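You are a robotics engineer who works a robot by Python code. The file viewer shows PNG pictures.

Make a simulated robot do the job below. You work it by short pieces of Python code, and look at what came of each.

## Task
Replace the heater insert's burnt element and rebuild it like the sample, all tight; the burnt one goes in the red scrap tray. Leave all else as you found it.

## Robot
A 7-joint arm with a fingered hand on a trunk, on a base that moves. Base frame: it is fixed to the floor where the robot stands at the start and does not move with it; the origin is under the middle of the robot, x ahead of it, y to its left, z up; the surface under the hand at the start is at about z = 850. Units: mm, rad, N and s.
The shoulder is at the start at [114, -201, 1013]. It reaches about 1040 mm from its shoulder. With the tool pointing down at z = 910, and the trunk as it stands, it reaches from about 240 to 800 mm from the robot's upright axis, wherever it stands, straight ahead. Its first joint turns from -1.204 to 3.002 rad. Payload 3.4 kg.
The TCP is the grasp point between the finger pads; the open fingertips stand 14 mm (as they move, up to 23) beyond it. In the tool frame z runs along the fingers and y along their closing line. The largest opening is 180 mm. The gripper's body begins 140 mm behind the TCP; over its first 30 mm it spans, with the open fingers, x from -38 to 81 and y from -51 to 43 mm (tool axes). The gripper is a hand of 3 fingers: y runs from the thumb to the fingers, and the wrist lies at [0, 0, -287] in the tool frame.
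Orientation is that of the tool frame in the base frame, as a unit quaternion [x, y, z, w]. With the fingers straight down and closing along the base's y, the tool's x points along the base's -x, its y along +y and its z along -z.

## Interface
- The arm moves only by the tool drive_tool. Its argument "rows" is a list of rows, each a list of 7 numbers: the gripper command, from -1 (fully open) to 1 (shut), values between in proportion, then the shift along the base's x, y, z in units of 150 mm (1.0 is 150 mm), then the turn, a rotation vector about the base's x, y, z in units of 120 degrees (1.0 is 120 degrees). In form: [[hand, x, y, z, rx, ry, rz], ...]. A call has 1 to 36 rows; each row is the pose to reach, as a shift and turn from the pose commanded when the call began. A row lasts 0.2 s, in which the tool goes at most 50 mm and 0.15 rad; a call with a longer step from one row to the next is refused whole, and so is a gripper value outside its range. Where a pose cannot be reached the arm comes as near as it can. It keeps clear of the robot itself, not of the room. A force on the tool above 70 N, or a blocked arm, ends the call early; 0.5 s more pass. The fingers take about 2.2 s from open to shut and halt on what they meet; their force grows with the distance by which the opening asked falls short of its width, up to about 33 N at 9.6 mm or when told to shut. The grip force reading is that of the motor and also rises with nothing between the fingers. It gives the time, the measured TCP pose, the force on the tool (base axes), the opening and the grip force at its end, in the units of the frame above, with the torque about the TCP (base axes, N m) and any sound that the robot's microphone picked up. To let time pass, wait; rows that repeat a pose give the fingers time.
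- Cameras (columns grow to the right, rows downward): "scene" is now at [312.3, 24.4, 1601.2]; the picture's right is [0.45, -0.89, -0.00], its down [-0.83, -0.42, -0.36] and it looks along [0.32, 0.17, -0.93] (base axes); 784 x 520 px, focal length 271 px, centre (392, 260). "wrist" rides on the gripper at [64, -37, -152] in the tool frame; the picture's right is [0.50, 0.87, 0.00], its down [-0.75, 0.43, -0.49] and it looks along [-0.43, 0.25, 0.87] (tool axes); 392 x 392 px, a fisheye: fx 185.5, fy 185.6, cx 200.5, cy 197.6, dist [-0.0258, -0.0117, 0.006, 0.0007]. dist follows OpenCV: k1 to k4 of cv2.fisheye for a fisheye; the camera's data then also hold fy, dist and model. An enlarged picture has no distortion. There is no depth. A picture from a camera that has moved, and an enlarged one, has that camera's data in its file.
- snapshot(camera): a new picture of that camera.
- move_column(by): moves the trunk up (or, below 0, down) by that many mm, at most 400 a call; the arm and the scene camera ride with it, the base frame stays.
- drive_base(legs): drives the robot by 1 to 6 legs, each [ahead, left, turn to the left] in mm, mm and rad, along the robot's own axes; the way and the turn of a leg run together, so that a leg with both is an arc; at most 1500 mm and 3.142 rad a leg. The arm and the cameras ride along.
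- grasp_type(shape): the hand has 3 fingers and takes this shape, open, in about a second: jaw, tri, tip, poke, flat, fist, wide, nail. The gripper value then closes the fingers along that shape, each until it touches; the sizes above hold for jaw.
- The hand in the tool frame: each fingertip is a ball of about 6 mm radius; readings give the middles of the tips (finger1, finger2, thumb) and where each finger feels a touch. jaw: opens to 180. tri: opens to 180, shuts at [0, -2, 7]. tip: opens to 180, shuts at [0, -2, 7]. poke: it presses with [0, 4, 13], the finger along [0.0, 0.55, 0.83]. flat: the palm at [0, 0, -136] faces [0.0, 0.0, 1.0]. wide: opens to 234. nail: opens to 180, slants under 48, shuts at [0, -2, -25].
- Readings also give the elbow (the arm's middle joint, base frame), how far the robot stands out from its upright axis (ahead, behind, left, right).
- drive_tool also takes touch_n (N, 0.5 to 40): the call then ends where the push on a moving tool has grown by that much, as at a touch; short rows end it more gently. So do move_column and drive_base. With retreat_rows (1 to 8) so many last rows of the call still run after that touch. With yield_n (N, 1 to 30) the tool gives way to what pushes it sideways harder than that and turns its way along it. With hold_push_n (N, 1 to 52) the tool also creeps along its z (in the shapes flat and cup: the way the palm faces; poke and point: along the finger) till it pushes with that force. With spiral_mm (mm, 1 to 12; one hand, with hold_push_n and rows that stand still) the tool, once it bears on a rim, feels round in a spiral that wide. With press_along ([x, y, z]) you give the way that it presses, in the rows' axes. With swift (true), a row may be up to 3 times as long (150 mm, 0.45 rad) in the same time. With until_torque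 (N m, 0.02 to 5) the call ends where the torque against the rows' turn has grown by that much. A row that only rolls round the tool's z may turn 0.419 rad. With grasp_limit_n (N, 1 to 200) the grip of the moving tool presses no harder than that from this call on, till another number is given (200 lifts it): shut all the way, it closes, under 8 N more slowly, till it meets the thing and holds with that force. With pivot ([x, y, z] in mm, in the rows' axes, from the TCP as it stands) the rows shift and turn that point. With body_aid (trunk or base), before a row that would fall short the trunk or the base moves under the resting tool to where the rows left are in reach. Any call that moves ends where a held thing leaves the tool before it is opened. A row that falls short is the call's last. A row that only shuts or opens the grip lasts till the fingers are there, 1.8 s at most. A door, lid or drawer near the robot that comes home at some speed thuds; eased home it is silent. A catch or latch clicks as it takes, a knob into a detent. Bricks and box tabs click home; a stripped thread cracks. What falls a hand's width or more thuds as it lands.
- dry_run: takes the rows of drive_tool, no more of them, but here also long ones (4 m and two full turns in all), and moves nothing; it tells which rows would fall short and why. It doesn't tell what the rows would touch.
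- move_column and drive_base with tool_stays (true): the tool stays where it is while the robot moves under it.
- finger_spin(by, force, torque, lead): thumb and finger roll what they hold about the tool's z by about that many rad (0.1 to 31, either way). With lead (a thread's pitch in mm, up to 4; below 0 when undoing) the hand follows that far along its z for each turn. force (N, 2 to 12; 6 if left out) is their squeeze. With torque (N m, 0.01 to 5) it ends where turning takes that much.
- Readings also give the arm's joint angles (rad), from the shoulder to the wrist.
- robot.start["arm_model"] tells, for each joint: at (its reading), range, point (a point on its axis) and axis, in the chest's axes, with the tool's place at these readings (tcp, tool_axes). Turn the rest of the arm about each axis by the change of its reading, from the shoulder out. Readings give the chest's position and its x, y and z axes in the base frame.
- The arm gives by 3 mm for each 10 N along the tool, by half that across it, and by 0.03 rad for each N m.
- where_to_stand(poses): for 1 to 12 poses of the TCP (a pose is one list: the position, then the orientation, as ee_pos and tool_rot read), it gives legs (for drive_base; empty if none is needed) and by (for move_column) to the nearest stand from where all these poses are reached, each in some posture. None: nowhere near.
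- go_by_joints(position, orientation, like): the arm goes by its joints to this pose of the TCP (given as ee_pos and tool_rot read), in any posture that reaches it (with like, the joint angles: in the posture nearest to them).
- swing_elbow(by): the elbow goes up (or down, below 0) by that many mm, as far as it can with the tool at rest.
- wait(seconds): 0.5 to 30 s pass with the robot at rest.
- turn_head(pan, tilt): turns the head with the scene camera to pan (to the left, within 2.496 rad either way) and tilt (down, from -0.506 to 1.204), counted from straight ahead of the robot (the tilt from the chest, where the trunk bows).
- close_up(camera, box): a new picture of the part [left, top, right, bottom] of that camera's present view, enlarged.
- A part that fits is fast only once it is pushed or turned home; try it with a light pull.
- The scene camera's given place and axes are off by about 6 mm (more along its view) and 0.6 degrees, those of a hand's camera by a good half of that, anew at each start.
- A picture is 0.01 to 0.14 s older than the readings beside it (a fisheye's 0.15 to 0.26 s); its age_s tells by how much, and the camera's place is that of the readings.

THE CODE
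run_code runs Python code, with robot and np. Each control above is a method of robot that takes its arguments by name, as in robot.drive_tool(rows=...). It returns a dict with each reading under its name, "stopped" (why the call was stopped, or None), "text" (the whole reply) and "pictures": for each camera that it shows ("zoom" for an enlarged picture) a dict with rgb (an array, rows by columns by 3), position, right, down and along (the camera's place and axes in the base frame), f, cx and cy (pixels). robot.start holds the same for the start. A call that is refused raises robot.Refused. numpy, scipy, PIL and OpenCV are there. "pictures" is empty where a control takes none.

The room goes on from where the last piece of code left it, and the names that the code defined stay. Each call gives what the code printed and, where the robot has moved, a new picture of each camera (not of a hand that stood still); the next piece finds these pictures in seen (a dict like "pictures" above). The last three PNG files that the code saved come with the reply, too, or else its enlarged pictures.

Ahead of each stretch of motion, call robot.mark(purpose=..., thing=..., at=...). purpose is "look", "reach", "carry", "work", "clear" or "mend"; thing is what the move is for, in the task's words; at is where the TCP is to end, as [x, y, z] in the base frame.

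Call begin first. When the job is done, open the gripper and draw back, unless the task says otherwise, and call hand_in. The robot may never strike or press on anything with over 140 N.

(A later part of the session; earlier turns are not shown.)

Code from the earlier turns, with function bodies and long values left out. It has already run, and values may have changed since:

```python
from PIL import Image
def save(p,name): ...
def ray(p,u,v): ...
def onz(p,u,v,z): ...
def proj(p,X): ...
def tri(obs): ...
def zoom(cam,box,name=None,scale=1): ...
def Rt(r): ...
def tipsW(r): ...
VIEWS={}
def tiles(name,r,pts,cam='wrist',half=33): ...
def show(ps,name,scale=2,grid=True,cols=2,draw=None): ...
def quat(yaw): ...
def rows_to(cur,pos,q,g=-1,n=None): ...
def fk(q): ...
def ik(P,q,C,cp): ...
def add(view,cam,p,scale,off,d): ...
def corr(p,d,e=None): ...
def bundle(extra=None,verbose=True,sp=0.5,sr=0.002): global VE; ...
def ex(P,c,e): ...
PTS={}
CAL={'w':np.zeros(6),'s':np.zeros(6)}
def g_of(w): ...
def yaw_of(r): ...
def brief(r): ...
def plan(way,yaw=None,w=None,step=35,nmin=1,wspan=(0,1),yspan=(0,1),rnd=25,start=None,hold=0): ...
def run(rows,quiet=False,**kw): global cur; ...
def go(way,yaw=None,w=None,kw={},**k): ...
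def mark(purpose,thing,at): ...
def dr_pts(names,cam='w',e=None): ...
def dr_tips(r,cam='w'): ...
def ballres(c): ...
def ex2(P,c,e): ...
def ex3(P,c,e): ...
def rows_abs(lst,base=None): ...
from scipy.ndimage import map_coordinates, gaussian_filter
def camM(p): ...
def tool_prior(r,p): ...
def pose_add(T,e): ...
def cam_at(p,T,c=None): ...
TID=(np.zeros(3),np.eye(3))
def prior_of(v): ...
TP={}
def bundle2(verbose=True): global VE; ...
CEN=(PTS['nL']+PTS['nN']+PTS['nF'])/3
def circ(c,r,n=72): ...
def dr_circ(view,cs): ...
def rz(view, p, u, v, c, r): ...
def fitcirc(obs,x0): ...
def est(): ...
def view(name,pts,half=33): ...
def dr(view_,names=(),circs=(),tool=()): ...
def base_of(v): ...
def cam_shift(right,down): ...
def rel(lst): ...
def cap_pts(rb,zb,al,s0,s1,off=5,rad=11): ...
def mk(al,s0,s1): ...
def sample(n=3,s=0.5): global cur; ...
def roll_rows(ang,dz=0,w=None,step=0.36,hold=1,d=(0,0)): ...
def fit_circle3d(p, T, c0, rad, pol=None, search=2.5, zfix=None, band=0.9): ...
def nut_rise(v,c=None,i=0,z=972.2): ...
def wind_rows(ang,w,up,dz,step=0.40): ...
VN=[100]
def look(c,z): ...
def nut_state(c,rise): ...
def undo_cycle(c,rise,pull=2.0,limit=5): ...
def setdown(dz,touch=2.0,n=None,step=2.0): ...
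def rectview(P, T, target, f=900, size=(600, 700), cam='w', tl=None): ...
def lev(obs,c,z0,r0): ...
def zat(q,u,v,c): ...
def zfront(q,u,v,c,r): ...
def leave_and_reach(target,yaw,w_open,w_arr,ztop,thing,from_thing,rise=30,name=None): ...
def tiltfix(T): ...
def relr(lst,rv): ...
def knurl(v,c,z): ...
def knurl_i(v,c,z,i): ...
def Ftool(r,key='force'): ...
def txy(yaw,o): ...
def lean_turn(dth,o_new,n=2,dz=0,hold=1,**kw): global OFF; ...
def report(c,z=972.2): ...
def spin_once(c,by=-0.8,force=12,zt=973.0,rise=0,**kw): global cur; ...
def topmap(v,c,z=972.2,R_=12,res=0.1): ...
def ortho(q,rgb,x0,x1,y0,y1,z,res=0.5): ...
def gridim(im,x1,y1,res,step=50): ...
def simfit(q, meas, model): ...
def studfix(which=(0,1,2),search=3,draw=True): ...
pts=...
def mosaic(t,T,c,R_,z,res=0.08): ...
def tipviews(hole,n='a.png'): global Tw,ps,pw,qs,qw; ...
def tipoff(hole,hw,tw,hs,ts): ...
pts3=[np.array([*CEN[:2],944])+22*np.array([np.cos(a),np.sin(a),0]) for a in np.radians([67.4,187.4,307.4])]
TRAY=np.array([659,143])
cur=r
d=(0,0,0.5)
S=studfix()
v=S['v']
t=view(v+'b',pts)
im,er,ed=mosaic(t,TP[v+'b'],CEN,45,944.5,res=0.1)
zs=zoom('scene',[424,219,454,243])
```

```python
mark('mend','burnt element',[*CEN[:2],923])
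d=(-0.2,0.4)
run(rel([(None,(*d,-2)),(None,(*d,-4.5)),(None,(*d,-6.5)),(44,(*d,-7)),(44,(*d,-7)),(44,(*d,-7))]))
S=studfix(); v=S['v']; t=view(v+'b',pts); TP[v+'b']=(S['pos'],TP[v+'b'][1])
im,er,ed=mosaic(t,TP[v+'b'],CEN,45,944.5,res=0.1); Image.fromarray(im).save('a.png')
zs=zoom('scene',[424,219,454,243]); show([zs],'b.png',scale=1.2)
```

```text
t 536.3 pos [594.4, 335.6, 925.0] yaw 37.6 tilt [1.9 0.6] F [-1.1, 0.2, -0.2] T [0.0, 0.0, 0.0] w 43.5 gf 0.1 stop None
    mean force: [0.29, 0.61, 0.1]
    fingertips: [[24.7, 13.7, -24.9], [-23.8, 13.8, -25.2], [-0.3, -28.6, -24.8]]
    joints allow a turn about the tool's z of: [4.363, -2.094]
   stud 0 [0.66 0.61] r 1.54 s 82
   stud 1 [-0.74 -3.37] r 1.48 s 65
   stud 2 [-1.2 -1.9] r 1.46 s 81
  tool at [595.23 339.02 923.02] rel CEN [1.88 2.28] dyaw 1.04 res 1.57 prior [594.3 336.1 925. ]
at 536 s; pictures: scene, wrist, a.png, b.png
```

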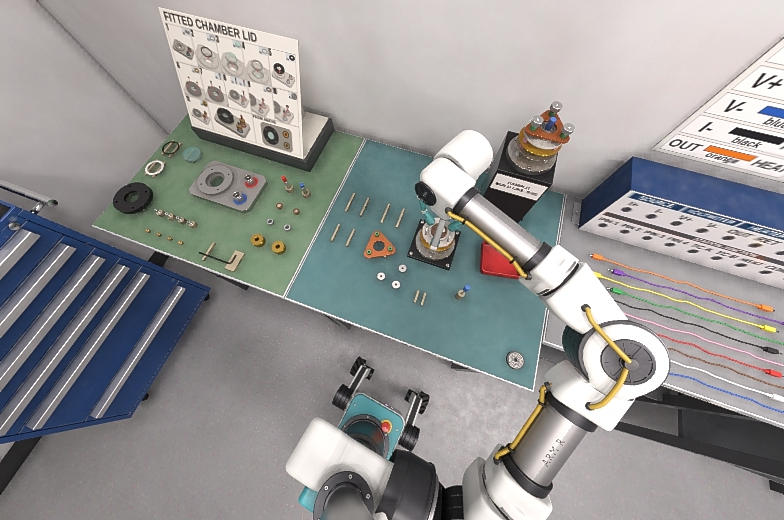

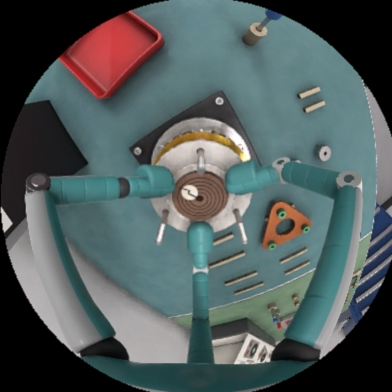

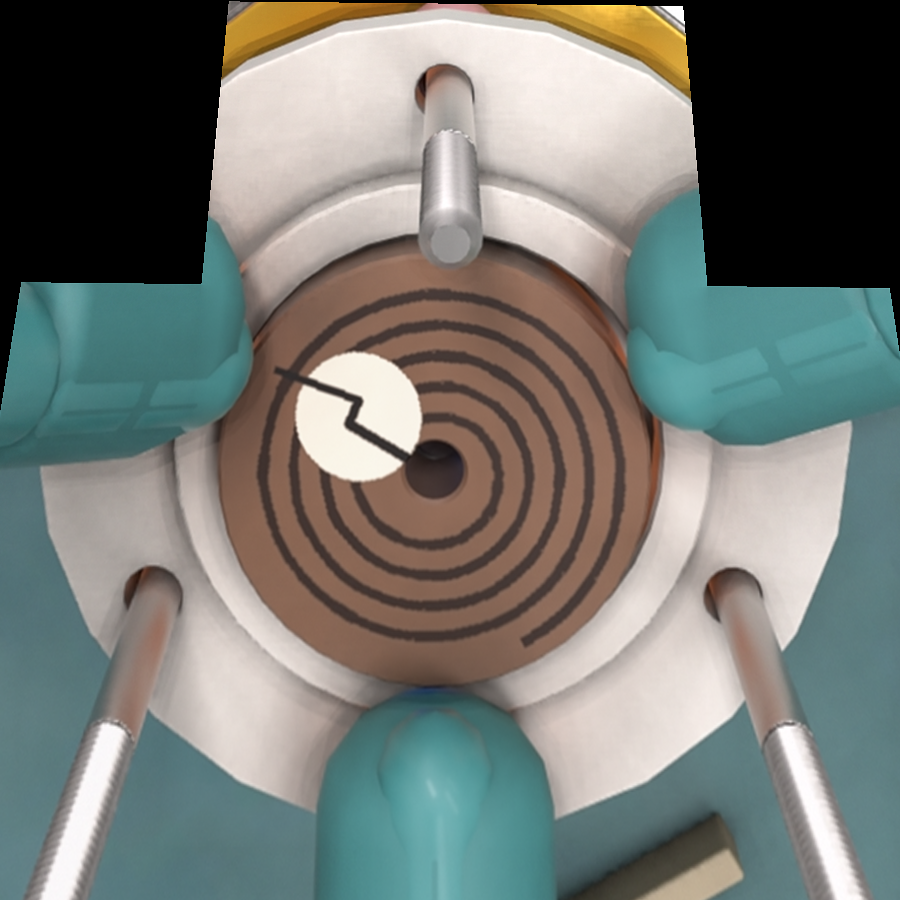

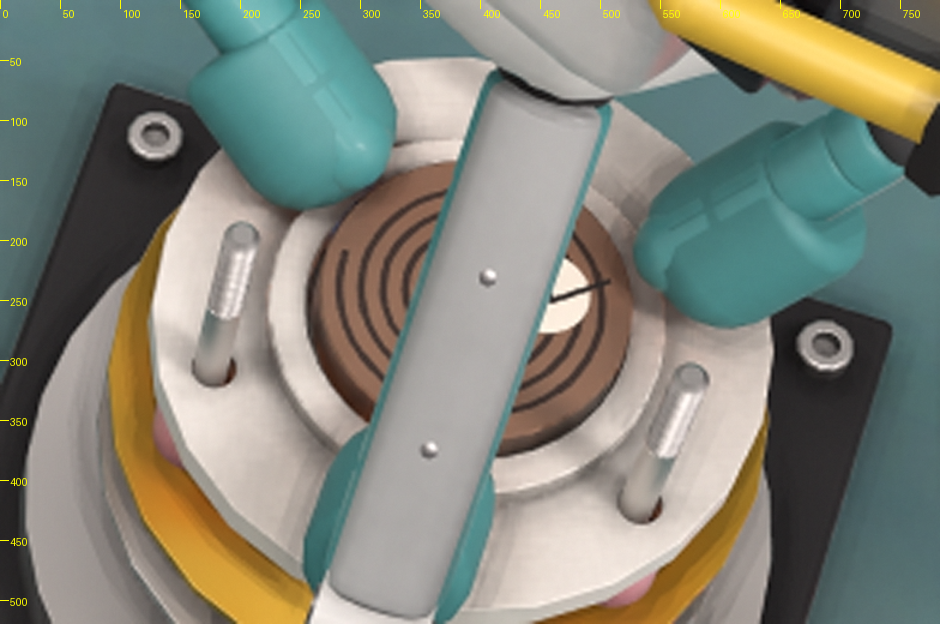

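```python
def elem_off(c,z,rad=3.05,pol=-1,search=3):
    VN[0]+=1; v='w%d'%VN[0]; t=view(v,[np.array([*c[:2],z])]); T=TP[v]
    cc,r_,s_=fit_circle3d(t[0],T,[*c[:2],z],rad,pol=pol,search=search)
    loc=T[1].T@(cc-T[0]); print('hole at',cc.round(2),'r %.2f s %.0f'%(r_,s_),'in tool',loc.round(2),'tool',T[0].round(1)); return cc,loc,T,t,v
cc,loc,T,t,v=elem_off(CEN,944.3)
show(t,'a.png',scale=1.5,draw=dr(v,[cc],[(cc,3.05),(cc,22)]))
```

```text
hole at [595.08 335.99 944.3 ] r 3.05 s 97 in tool [ -0.58  -0.54 -19.33] tool [594.3 336.1 925. ]
at 536 s; pictures: a.png
```

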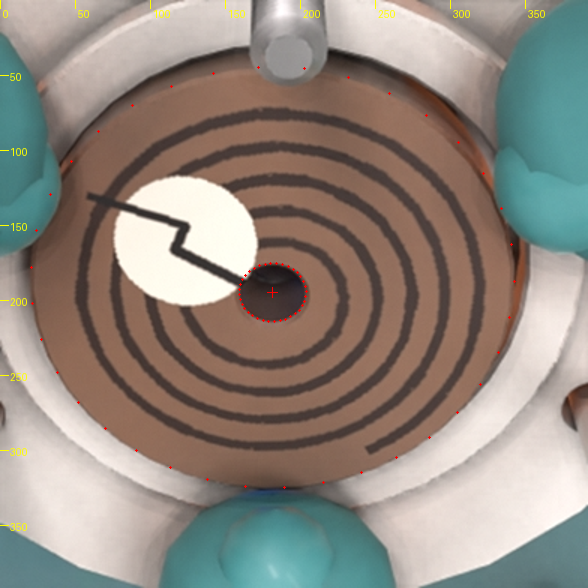

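```python
mark('reach','burnt element',[*CEN[:2],922])
d=(-0.2,1.2)
run(rel([(40.3,(*d,-z)) for z in (0.3,0.8,1.8,2.8,3.8,4.8,5.8)]),touch_n=2.0)
cc,loc,T,t,v=elem_off(CEN,944.3)
show(t,'a.png',scale=1.5,draw=dr(v,[cc],[(cc,3.05),(cc,22)]))
```

```text
t 538.2 pos [593.6, 336.3, 922.8] yaw 37.6 tilt [1.9 0.6] F [0.1, -0.2, 1.3] T [-0.03, -0.01, 0.05] w 40.4 gf 0.0 stop stopped in row 7: the force on the tool changed by as much as was asked; the commanded pose now lies on the row's line, as far along as the tool got
    fingertips: [[22.1, 13.1, -24.8], [-22.4, 13.4, -25.2], [0.0, -26.0, -24.9]]
    touch: [-, -, [1.4, -25.9, -18.6]]
    joints allow a turn about the tool's z of: [4.363, -2.094]
    stopped in row 7: the force on the tool changed by as much as was asked; the commanded pose now lies on the row's line, as far along as the tool got
hole at [594.47 336.88 944.3 ] r 3.09 s 97 in tool [ -0.74  -0.95 -21.04] tool [593.3 337.2 923.3]
at 538 s; pictures: scene, wrist, a.png
```

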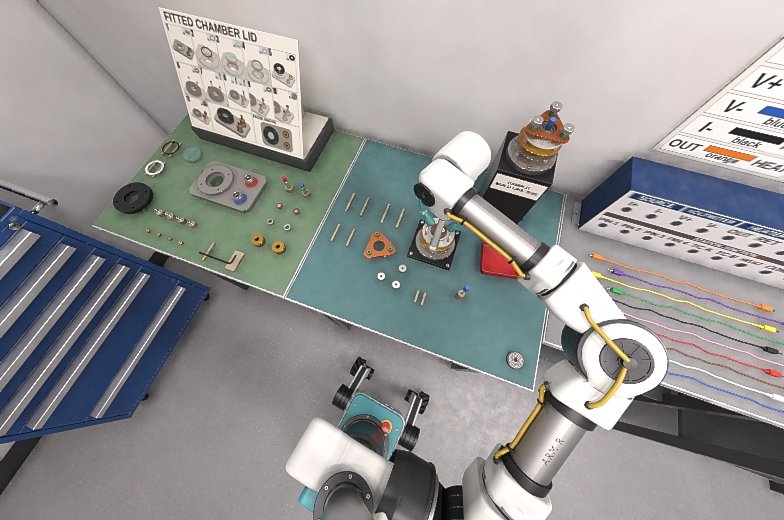

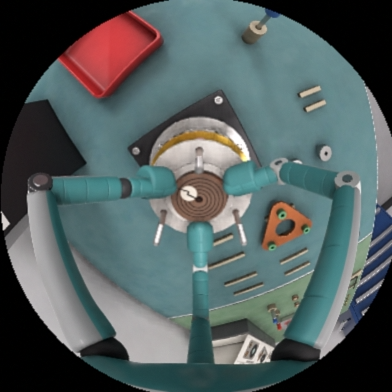

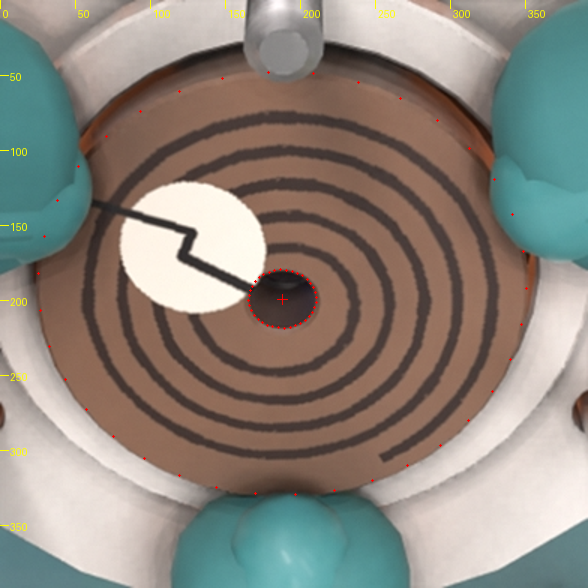

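```python
d=(0,0,0.1)
run(rel([(28,d),(28,d),(28,d)]),grasp_limit_n=5)
print([np.round(np.hypot(*x[:2]),1) if x is not None and not isinstance(x,str) else x for x in cur['touch']])
cc,loc,T,t,v=elem_off(CEN,944.3)
show(t,'a.png',scale=1.5,draw=dr(v,[cc],[(cc,3.05),(cc,22)]))
```

```text
t 539.3 pos [594.0, 337.5, 922.8] yaw 37.6 tilt [0. 0.] F [-0.7, 0.4, -0.3] T [-0.04, -0.01, 0.02] w 35.1 gf 4.2 stop None
    mean force: [-0.52, -0.16, 0.66]
    fingertips: [[20.7, 12.0, -25.1], [-20.3, 12.0, -25.4], [-0.1, -22.4, -25.2]]
    touch: [[17.5, 9.9, -18.9], [-19.1, 7.3, -18.7], [-2.6, -22.1, -19.9]]
    joints allow a turn about the tool's z of: [4.363, -2.094]
[np.float64(20.1), np.float64(20.4), np.float64(22.3)]
hole at [595.17 337.09 944.3 ] r 3.06 s 96 in tool [ -0.55  -1.66 -20.83] tool [593.7 338.1 923.5]
at 539 s; pictures: scene, wrist, a.png
```

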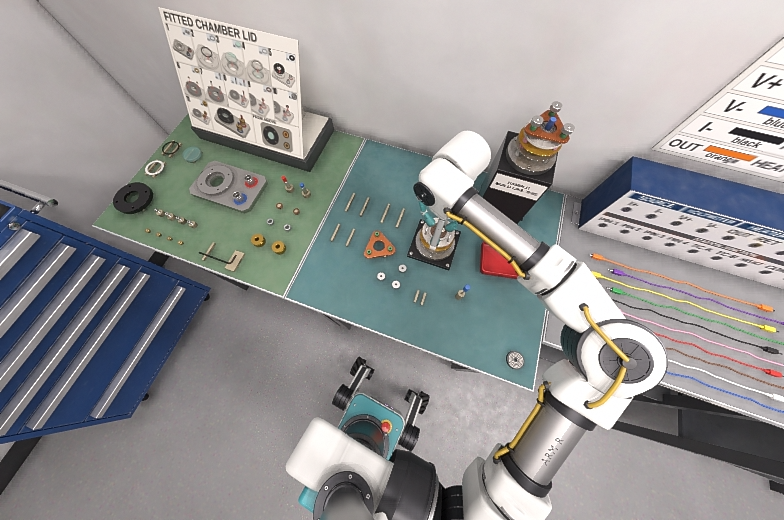

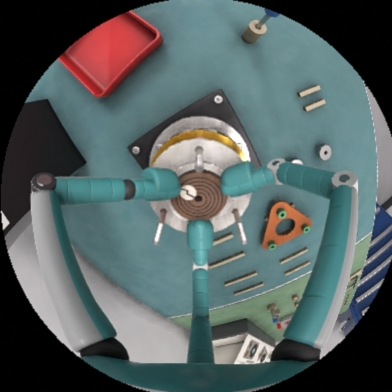

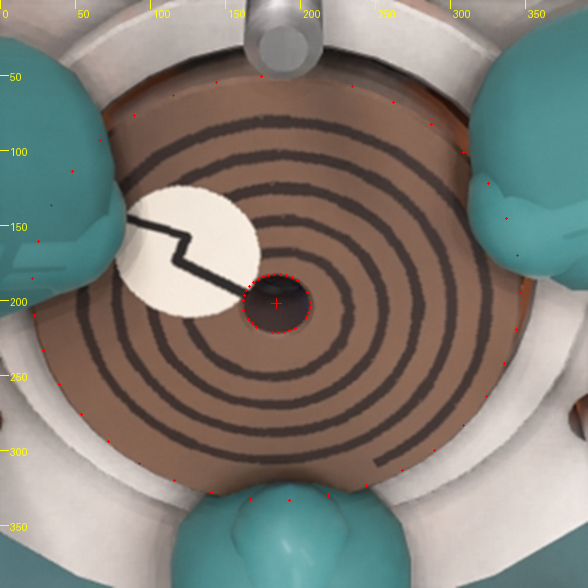

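```python
mark('carry','burnt element',[*TRAY,845])
run(rel([(None,(0,0,z)) for z in (0.8,2,4,7,10,12,12,12)]))
cc,loc,T,t,v=elem_off(CEN,956.3)
show(t,'a.png',scale=1.5,draw=dr(v,[cc],[(cc,3.05),(cc,22)]))
zs=zoom('scene',[470,230,535,290]); q=corr(zs,CAL['s'])
show([zs],'b.png',scale=1.2,draw=lambda p,d,sc:[d.ellipse([u[0]-1,u[1]-1,u[0]+1,u[1]+1],fill='yellow') for u in proj(q,circ(np.array([*TRAY,855]),22,24))*sc])
```

```text
t 541.0 pos [594.4, 337.4, 934.2] yaw 37.6 tilt [-0.6  1.9] F [0.2, -0.2, -0.7] T [0.03, 0.01, -0.04] w 35.5 gf 5.1 stop None
    mean force: [0.23, -0.26, 0.23]
    fingertips: [[20.7, 12.0, -25.1], [-20.3, 12.0, -25.4], [0.3, -22.8, -26.1]]
    touch: [[18.3, 10.3, -18.2], [-19.3, 6.7, -19.0], [-3.5, -22.8, -18.5]]
    joints allow a turn about the tool's z of: [4.363, -2.094]
hole at [595.5  335.82 956.3 ] r 3.06 s 94 in tool [ -0.01  -2.13 -21.81] tool [594.2 337.6 934.5]
at 541 s; pictures: scene, wrist, a.png, b.png
```

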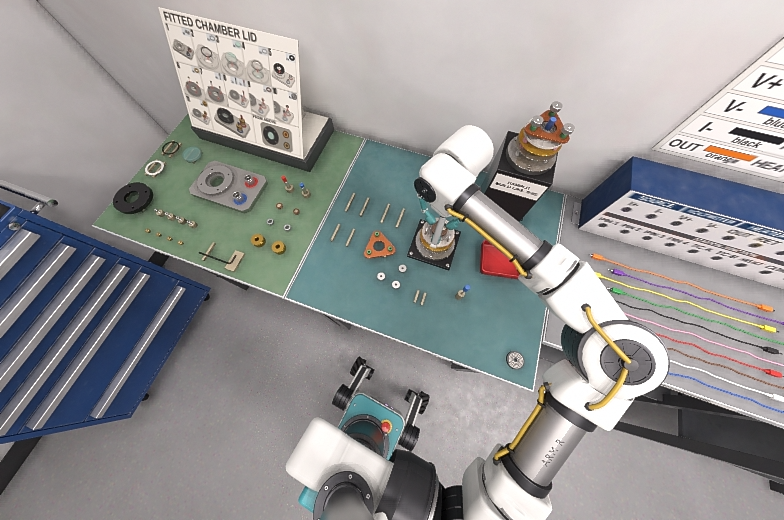

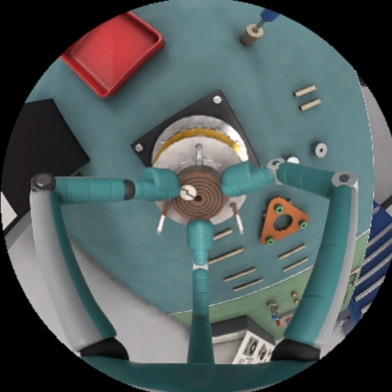

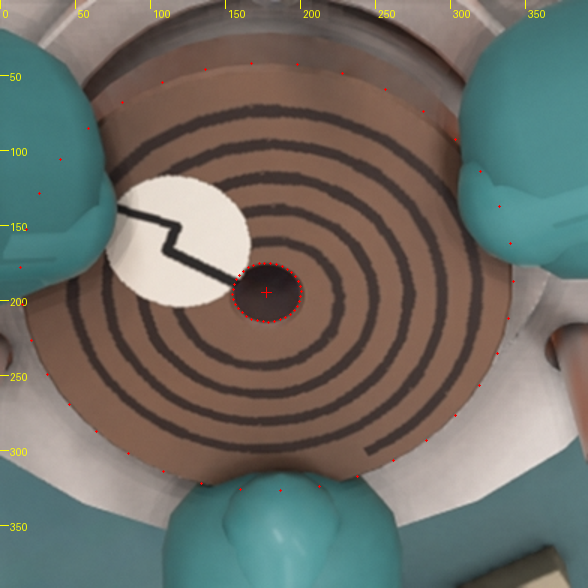

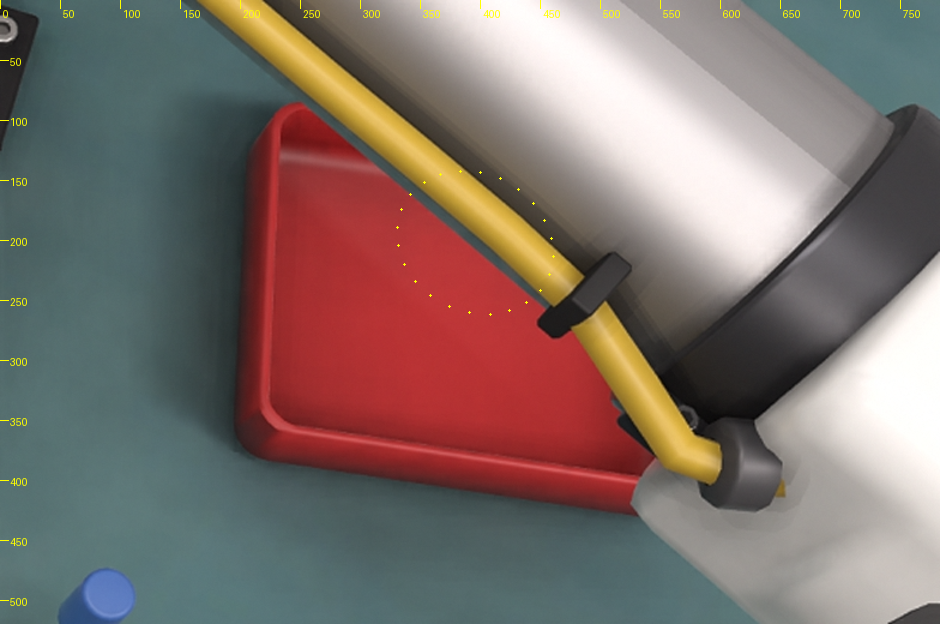

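```python
A=VIEWS['w196']['P']; qa=cam_at(A,TP['w196'])
vb=[k for k in VIEWS if k.startswith('w') and abs(VIEWS[k]['r']['t']-510.1)<.05][0]; B=VIEWS[vb]['P']; qb=cam_at(B,TP[vb])
out=[]
for zz in (872,882):
    a=gridim(ortho(qa,A['rgb'],560,740,40,240,zz,.4),740,240,.4,20); b=gridim(ortho(qb,B['rgb'],560,740,40,240,zz,.4),740,240,.4,20); c=gridim(ortho(q,zs['rgb'],560,740,40,240,zz,.4),740,240,.4,20)
    out.append(np.hstack([a,b,c]))
Image.fromarray(np.vstack(out)).save('a.png')
```

```text
at 541 s; pictures: a.png
```

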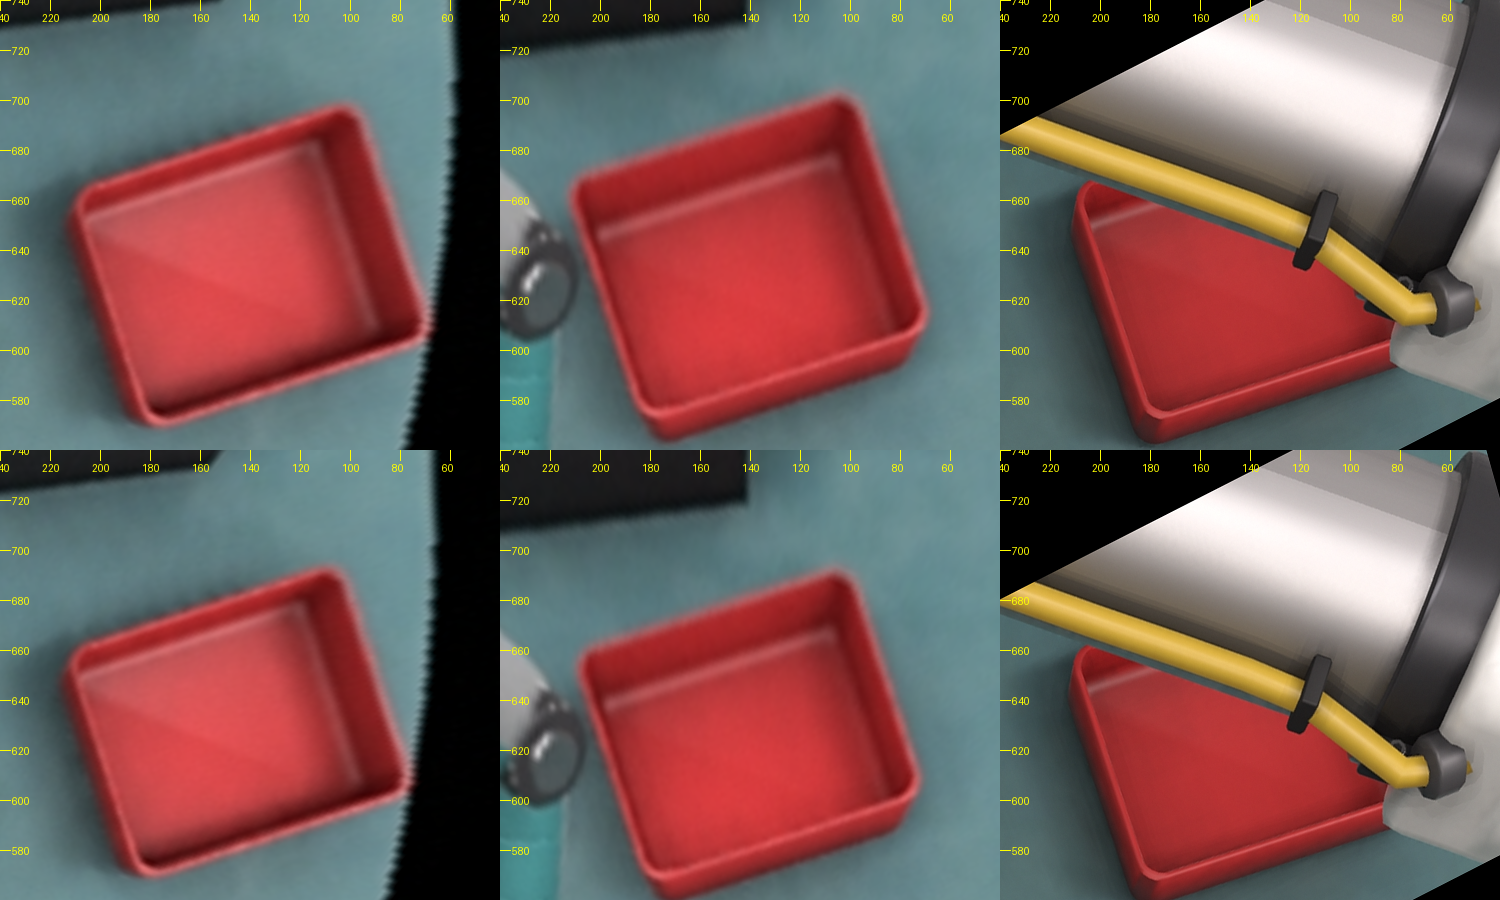

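```python
TR=np.array([639,144])
mark('carry','burnt element',[*TR,842])
b=est(); p=np.array(b['ee_pos'])
rows=plan([[*p[:2],990],[*(TR*.75+p[:2]*.25),985],[*TR,920],[*TR,856]],None,None,step=28,rnd=22,hold=1,start=b); print(len(rows)); run(rows)
cc,loc,T,t,v=elem_off(cur['ee_pos'],cur['ee_pos'][2]+21.5,search=4)
show(t,'a.png',scale=1.5,draw=dr(v,[cc],[(cc,3.05),(cc,22)]))
```

```text
18
t 544.8 pos [639.3, 144.9, 855.8] yaw 37.4 tilt [ 1.9 -5.7] F [0.3, 0.6, -0.1] T [0.04, -0.01, -0.04] w 35.5 gf 4.9 stop None
    fingertips: [[20.7, 12.0, -25.1], [-20.3, 12.0, -25.4], [0.3, -22.8, -26.1]]
    touch: [[17.9, 9.4, -18.9], [-19.5, 7.2, -19.2], [-3.7, -23.2, -18.2]]
    joints allow a turn about the tool's z of: [4.538, -1.745]
hole at [640.59 143.59 877.3 ] r 3.08 s 90 in tool [ -0.3   -2.05 -21.38] tool [639.2 144.9 855.9]
at 545 s; pictures: scene, wrist, a.png
```

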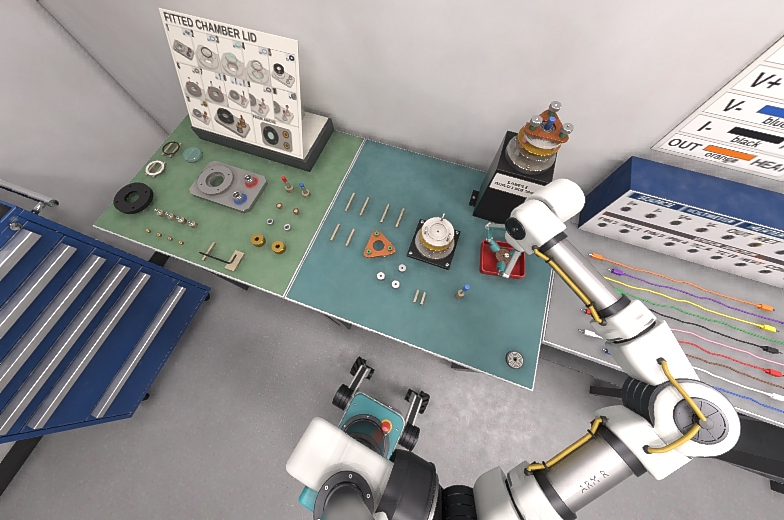

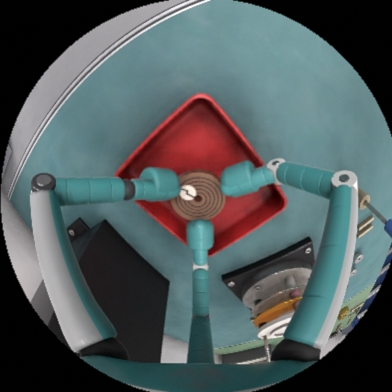

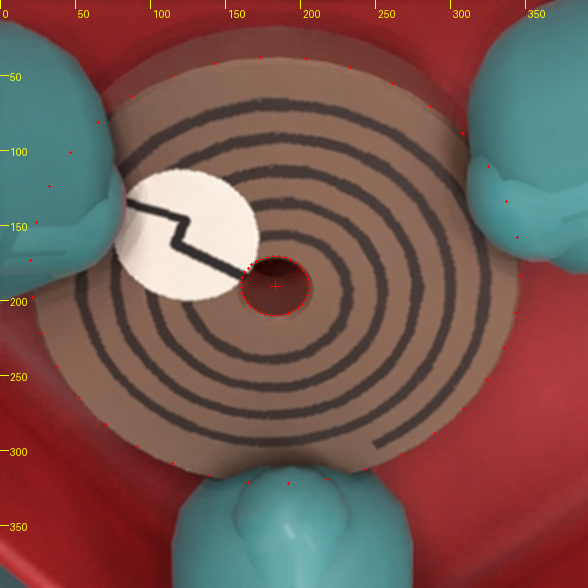

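```python
run(rel([(None,(0,0,-z)) for z in (4,8,11,13,14.5,16,17.5,19,20.5)]),touch_n=1.8)
z1=zoom('scene',[495,342,535,376]); z2=zoom('scene',[418,217,458,247]); q1=corr(z1,CAL['s'])
Pn=np.array([*PTS['new'][:2],860.0])
def drs(p,d,sc):
    q=corr(p,CAL['s'])
    for c,r in ((Pn,22),(Pn,3),(np.array([*CEN[:2],941]),22.9)):
        for u in proj(q,circ(c,r,36))*sc: d.ellipse([u[0]-1,u[1]-1,u[0]+1,u[1]+1],fill='red')
show([z1,z2],'a.png',scale=1.2,draw=drs)
```

```text
t 546.1 pos [639.6, 143.7, 848.7] yaw 37.4 tilt [-0.6 -4.4] F [0.5, 0.8, 0.0] T [0.02, 0.0, 0.0] w 35.6 gf 4.6 stop stopped in row 4: the force on the tool changed by as much as was asked; the commanded pose now lies on the row's line, as far along as the tool got
    fingertips: [[20.7, 12.0, -25.1], [-20.3, 12.0, -25.4], [0.3, -22.8, -26.1]]
    touch: [[19.9, 11.2, -19.2], [-19.6, 6.5, -19.6], [-4.6, -23.0, -19.7]]
    joints allow a turn about the tool's z of: [4.538, -1.745]
    stopped in row 4: the force on the tool changed by as much as was asked; the commanded pose now lies on the row's line, as far along as the tool got
at 546 s; pictures: scene, wrist, a.png
```

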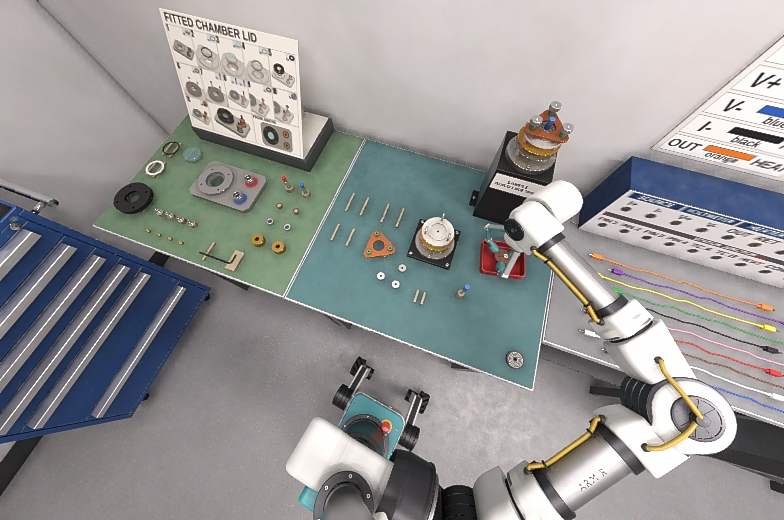

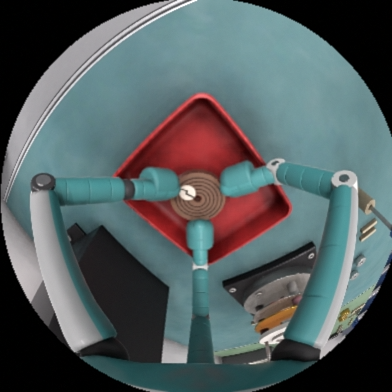

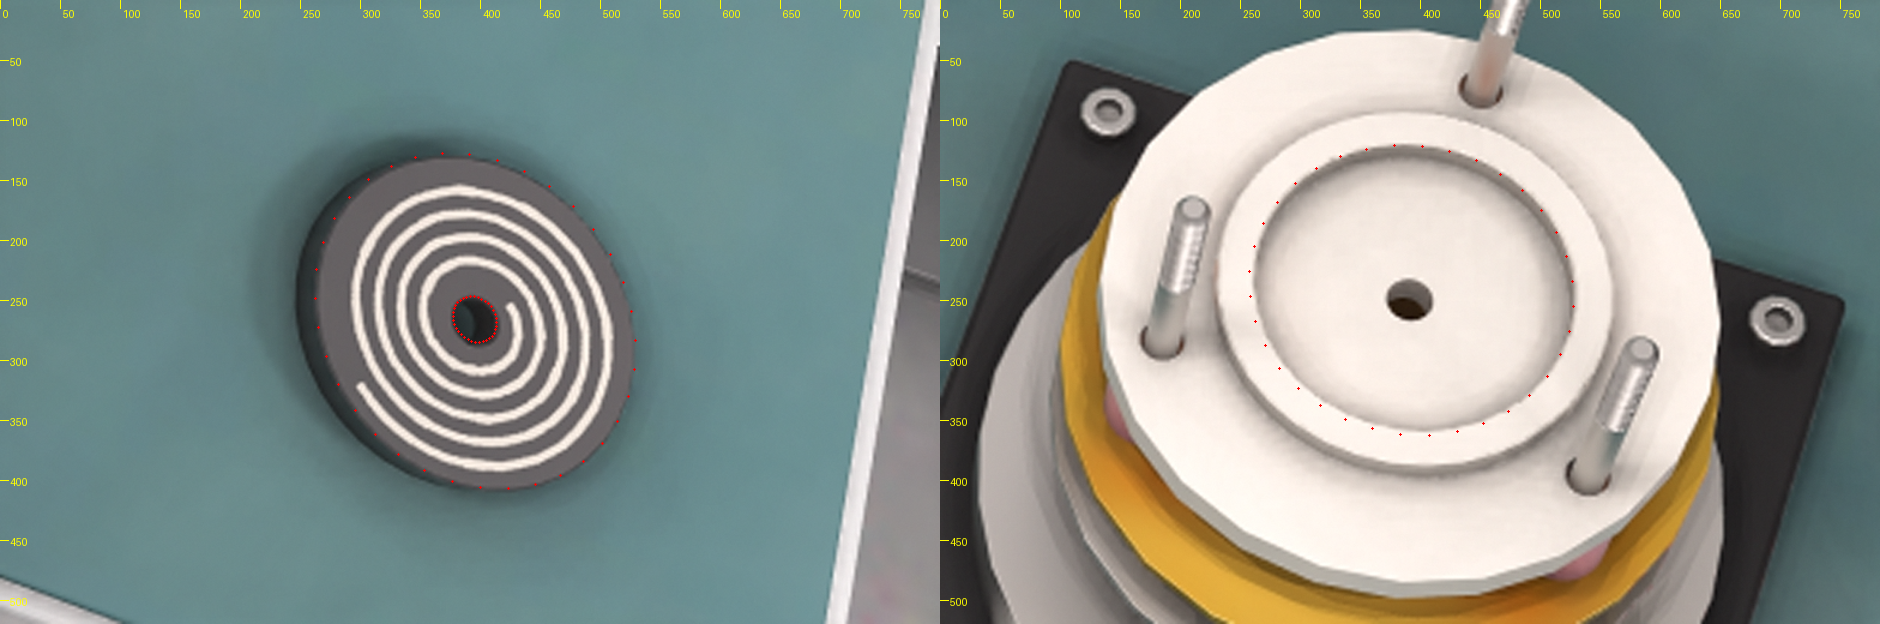

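```python
run(rel([(None,(0,0,-z)) for z in (2,4,5.5,7,8.5,10,11.5)]),touch_n=2.5)
cc,loc,T,t,v=elem_off(cur['ee_pos'],cur['ee_pos'][2]+21.5,search=4)
show(t,'a.png',scale=1.5,draw=dr(v,[cc],[(cc,3.05),(cc,22)]))
```

```text
t 547.2 pos [638.5, 145.0, 849.3] yaw 37.3 tilt [-1.9 -7. ] F [0.4, 0.6, 1.0] T [-0.02, 0.09, -0.01] w 35.6 gf 4.9 stop stopped in row 3: the force on the tool changed by as much as was asked; the commanded pose now lies on the row's line, as far along as the tool got
    fingertips: [[20.7, 12.0, -25.1], [-20.3, 12.0, -25.4], [0.3, -22.8, -26.1]]
    touch: [[25.7, 14.1, -22.8], [-20.0, 7.2, -18.5], [-4.4, -23.0, -19.4]]
    joints allow a turn about the tool's z of: [4.538, -1.745]
    stopped in row 3: the force on the tool changed by as much as was asked; the commanded pose now lies on the row's line, as far along as the tool got
hole at [640.41 143.34 870.8 ] r 3.10 s 92 in tool [ -0.61  -2.38 -21.44] tool [638.4 144.8 849.4]
at 547 s; pictures: scene, wrist, a.png
```

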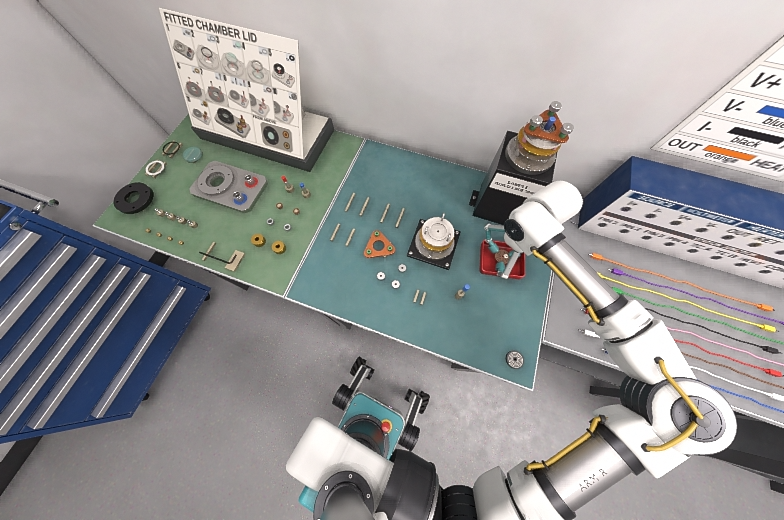

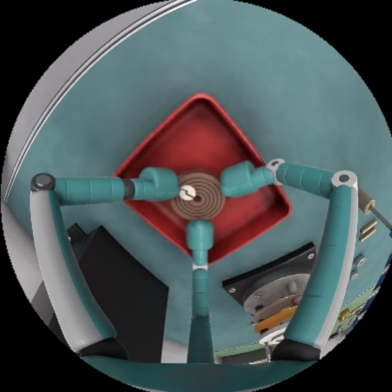

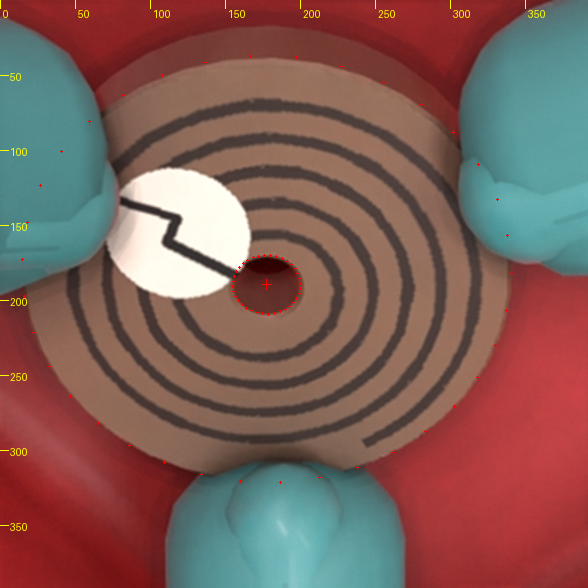

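```python
def disc_fit(p,zt,c0=(0,-2),rad=22,arcs=((-55,-5),(55,125),(175,245)),search=1.2):
    # outer circle of a disc in the tool frame at tool z=zt; arcs are tool azimuths free of fingers
    from scipy.optimize import least_squares
    q=cam_at(p,TID); g=gaussian_filter(p['rgb'].astype(float),(0.7,0.7,0)); c=np.array([*c0,zt],float); P=[]
    for a0,a1 in arcs:
        for a in np.radians(np.arange(a0,a1,3.)):
            e=np.array([np.cos(a),np.sin(a),0]); rr=np.arange(rad-search,rad+search,.05); u=proj(q,c+rr[:,None]*e)-.5
            if u.min()<2 or u.max()>389: continue
            I=np.stack([map_coordinates(g[...,k],[u[:,1],u[:,0]],order=1) for k in range(3)],1); G=np.linalg.norm(np.gradient(I,axis=0),axis=1)
            w=np.maximum(G-0.6*G.max(),0); P.append([*(c+e*(rr*w).sum()/w.sum())[:2]])
    P=np.array(P); o=least_squares(lambda x:np.hypot(*(P-x[:2]).T)-x[2],[*c0,rad],loss='soft_l1',f_scale=.1)
    return o.x,np.median(np.abs(o.fun)),len(P)
print(disc_fit(t[0],-21.4,loc[:2]))
T_old=t
mark('clear','burnt element',np.array(cur['ee_pos'])+[0,0,50])
e=np.array([np.cos(np.radians(17)),np.sin(np.radians(17)),0])
run(rel([(None,2.5*e),(None,5*e+[0,0,-2]),(43,5*e+[0,0,-2]),(43,5*e+[0,0,-2])]))
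cc,loc,T,t,v=elem_off(cur['ee_pos'],863,search=5)
show(t,'a.png',scale=1.5,draw=dr(v,[cc],[(cc,3.05),(cc,22)]))
```

```text
(array([-0.63, -2.29, 21.87]), np.float64(0.035461041445262964), 65)
t 549.1 pos [643.8, 144.6, 849.7] yaw 37.3 tilt [ 2.5 -1.3] F [-0.1, -1.0, 2.7] T [0.17, -0.01, 0.03] w 42.3 gf 0.1 stop None
    mean force: [-0.8, -1.01, 3.14]
    fingertips: [[24.6, 13.9, -25.7], [-24.5, 14.3, -25.2], [-0.1, -26.1, -25.5]]
    touch: [[49.8, 27.8, -30.1], [-49.2, 26.4, -28.7], -]
    joints allow a turn about the tool's z of: [4.538, -1.745]
hole at [646.   143.34 863.  ] r 3.15 s 92 in tool [ -0.76  -2.35 -13.81] tool [644.  144.7 849.2]
at 549 s; pictures: scene, wrist, a.png
```

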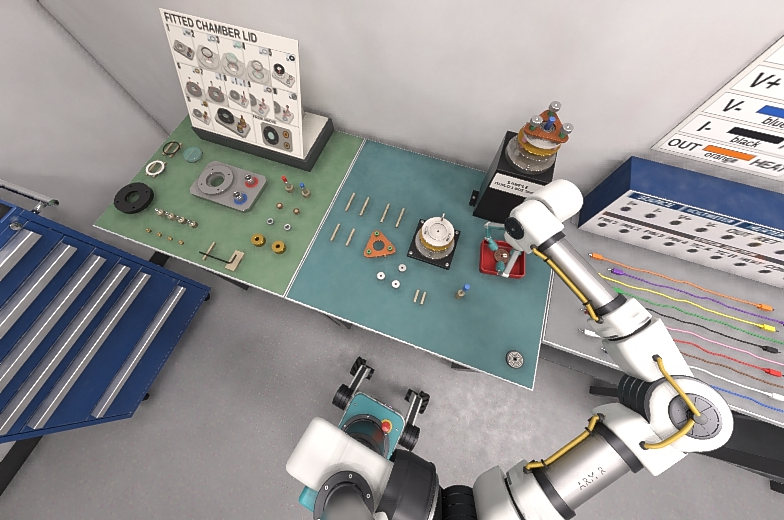

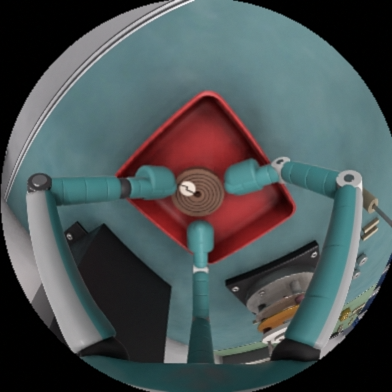

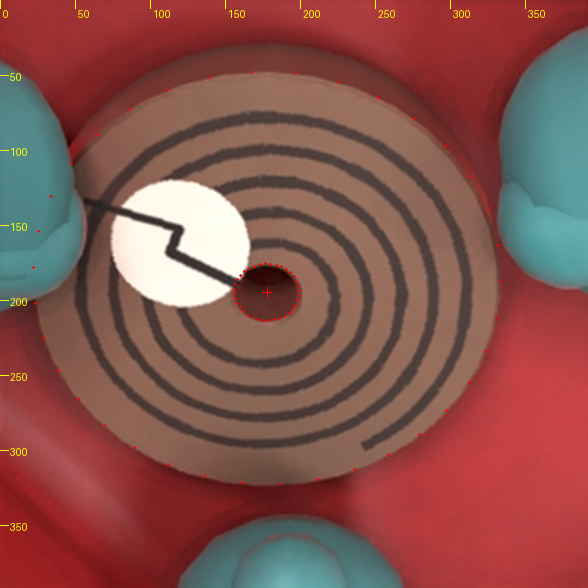

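```python
NEW=np.array([389.0,18.0,860])
b=est(); p=np.array(b['ee_pos'])
mark('reach','new element',[*NEW[:2],838])
rows=plan([[*p[:2],915],[*NEW[:2],915],[*NEW[:2],855]],np.radians(37.5),48,step=35,rnd=28,wspan=(.3,.7),hold=1,start=b); print(len(rows))
print(robot.dry_run(rows=rows)['text']); run(rows)
cc,loc,T,t,v=elem_off(NEW,860,search=5)
x,e_,n_=disc_fit(t[0],loc[2],loc[:2]); print(x,e_,n_,'true tool z of top',(loc[2]+152)*21.87/x[2]-152)
show(t,'a.png',scale=1.5,draw=dr(v,[cc],[(cc,3.05),(cc,22)]))
```

```text
17
every row is in reach
fingertips at the last pose, as now bent (base frame): [[361.0, 15.0, 878.0], [399.0, 44.0, 878.0], [405.0, -3.0, 878.0]]
t 552.8 pos [389.1, 19.0, 850.6] yaw 37.4 tilt [-1.9 -0.6] F [0.7, 1.4, 0.0] T [0.01, 0.0, 0.0] w 47.5 gf 0.0 stop None
    fingertips: [[25.9, 15.5, -25.4], [-26.3, 14.2, -24.7], [0.2, -29.8, -24.9]]
    joints allow a turn about the tool's z of: [4.014, -1.92]
hole at [391.02  16.87 860.  ] r 3.02 s 88 in tool [-0.65 -3.01 -8.47] tool [388.7  18.9 851.5]
[-0.75 -3.06 21.22] 0.08359718337635158 65 true tool z of top -4.104097774485069
at 553 s; pictures: scene, wrist, a.png
```

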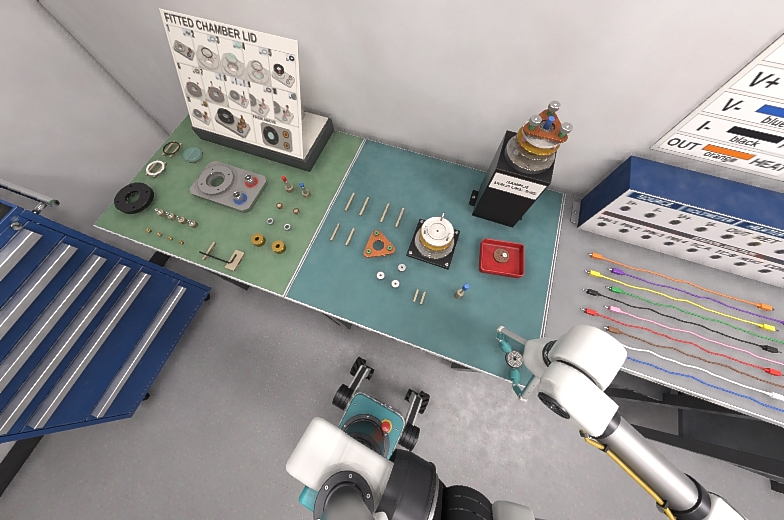

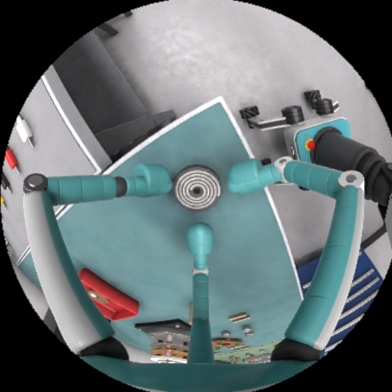

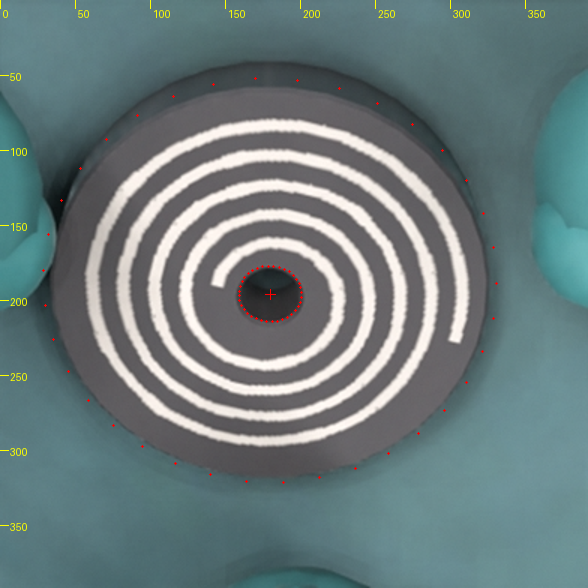

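```python
d=(1.3,0.5)
run(rel([(None,(*d,-z)) for z in (4,8,11,13,15,16.5,18,19.5,21,22.5,24)]),touch_n=2.5)
cc,loc,T,t,v=elem_off(NEW,cur['ee_pos'][2]+25.5,search=5)
x,e_,n_=disc_fit(t[0],loc[2],loc[:2]); print(x,e_,n_,'true tool z of top',(loc[2]+152)*21.87/x[2]-152)
show(t,'a.png',scale=1.5,draw=dr(v,[cc],[(cc,3.05),(cc,22)]))
```

```text
t 555.4 pos [390.2, 18.5, 832.0] yaw 37.3 tilt [-0.6 -4.4] F [-0.2, 0.8, 1.8] T [-0.06, -0.05, 0.01] w 47.8 gf 0.1 stop stopped in row 11: the force on the tool changed by as much as was asked; the commanded pose now lies on the row's line, as far along as the tool got
    fingertips: [[25.9, 15.5, -25.4], [-26.3, 14.2, -24.7], [0.2, -29.8, -24.9]]
    touch: [-, -, [-0.8, -29.5, -18.1]]
    joints allow a turn about the tool's z of: [4.014, -1.92]
    stopped in row 11: the force on the tool changed by as much as was asked; the commanded pose now lies on the row's line, as far along as the tool got
hole at [391.04  19.07 857.5 ] r 3.12 s 90 in tool [ -1.07  -0.82 -25.07] tool [389.7  19.  832.4]
[-1.2  -0.8  22.32] 0.06023467838210195 65 true tool z of top -27.655348106815097
at 555 s; pictures: scene, wrist, a.png
```

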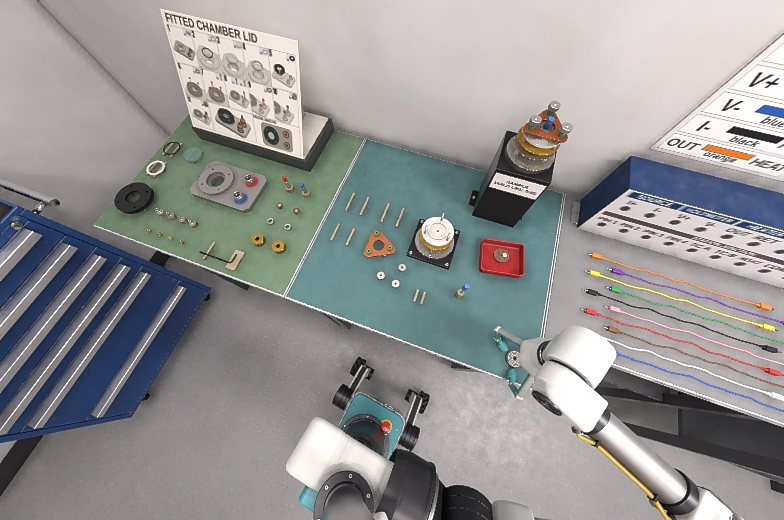

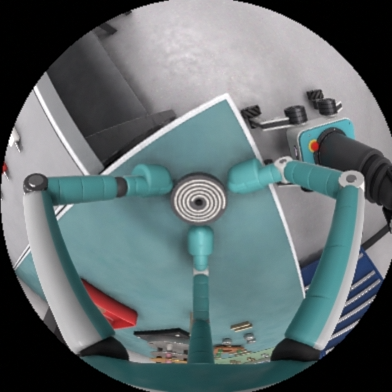

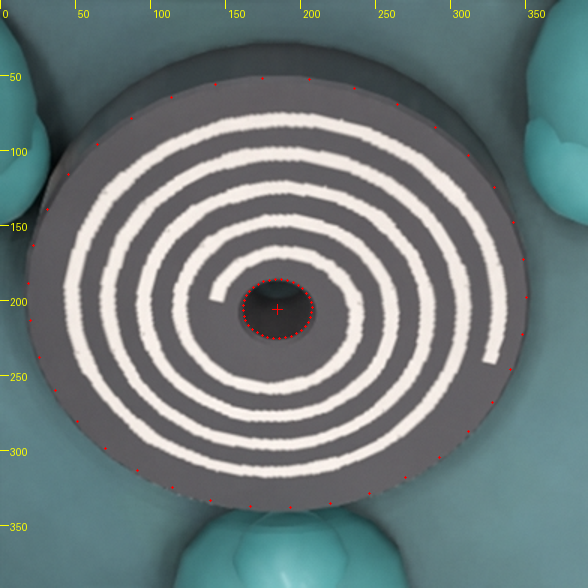

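```python
def settle(s=0.5):
    global cur
    cur=robot.wait(seconds=s); return cur
settle(); print(cur['ee_pos'],cur['mean force'],cur.get('touch'))
cc,loc,T,t,v=elem_off(NEW,cur['ee_pos'][2]+26,search=5)
x,e_,n_=disc_fit(t[0],loc[2],loc[:2]); print(x,e_,n_,'true tool z of top',(loc[2]+152)*21.87/x[2]-152)
```

```text
[390.3, 18.5, 832.2] [-0.42, 0.27, 1.68] [None, None, [-1.1, -29.8, -17.3]]
hole at [390.92  18.61 858.2 ] r 3.11 s 88 in tool [ -0.66  -1.05 -25.64] tool [389.8  19.  832.6]
[-0.76 -1.01 22.18] 0.06821844927348053 65 true tool z of top -27.401043574839406
at 556 s; pictures: scene, wrist, 1162_zoom.png
```

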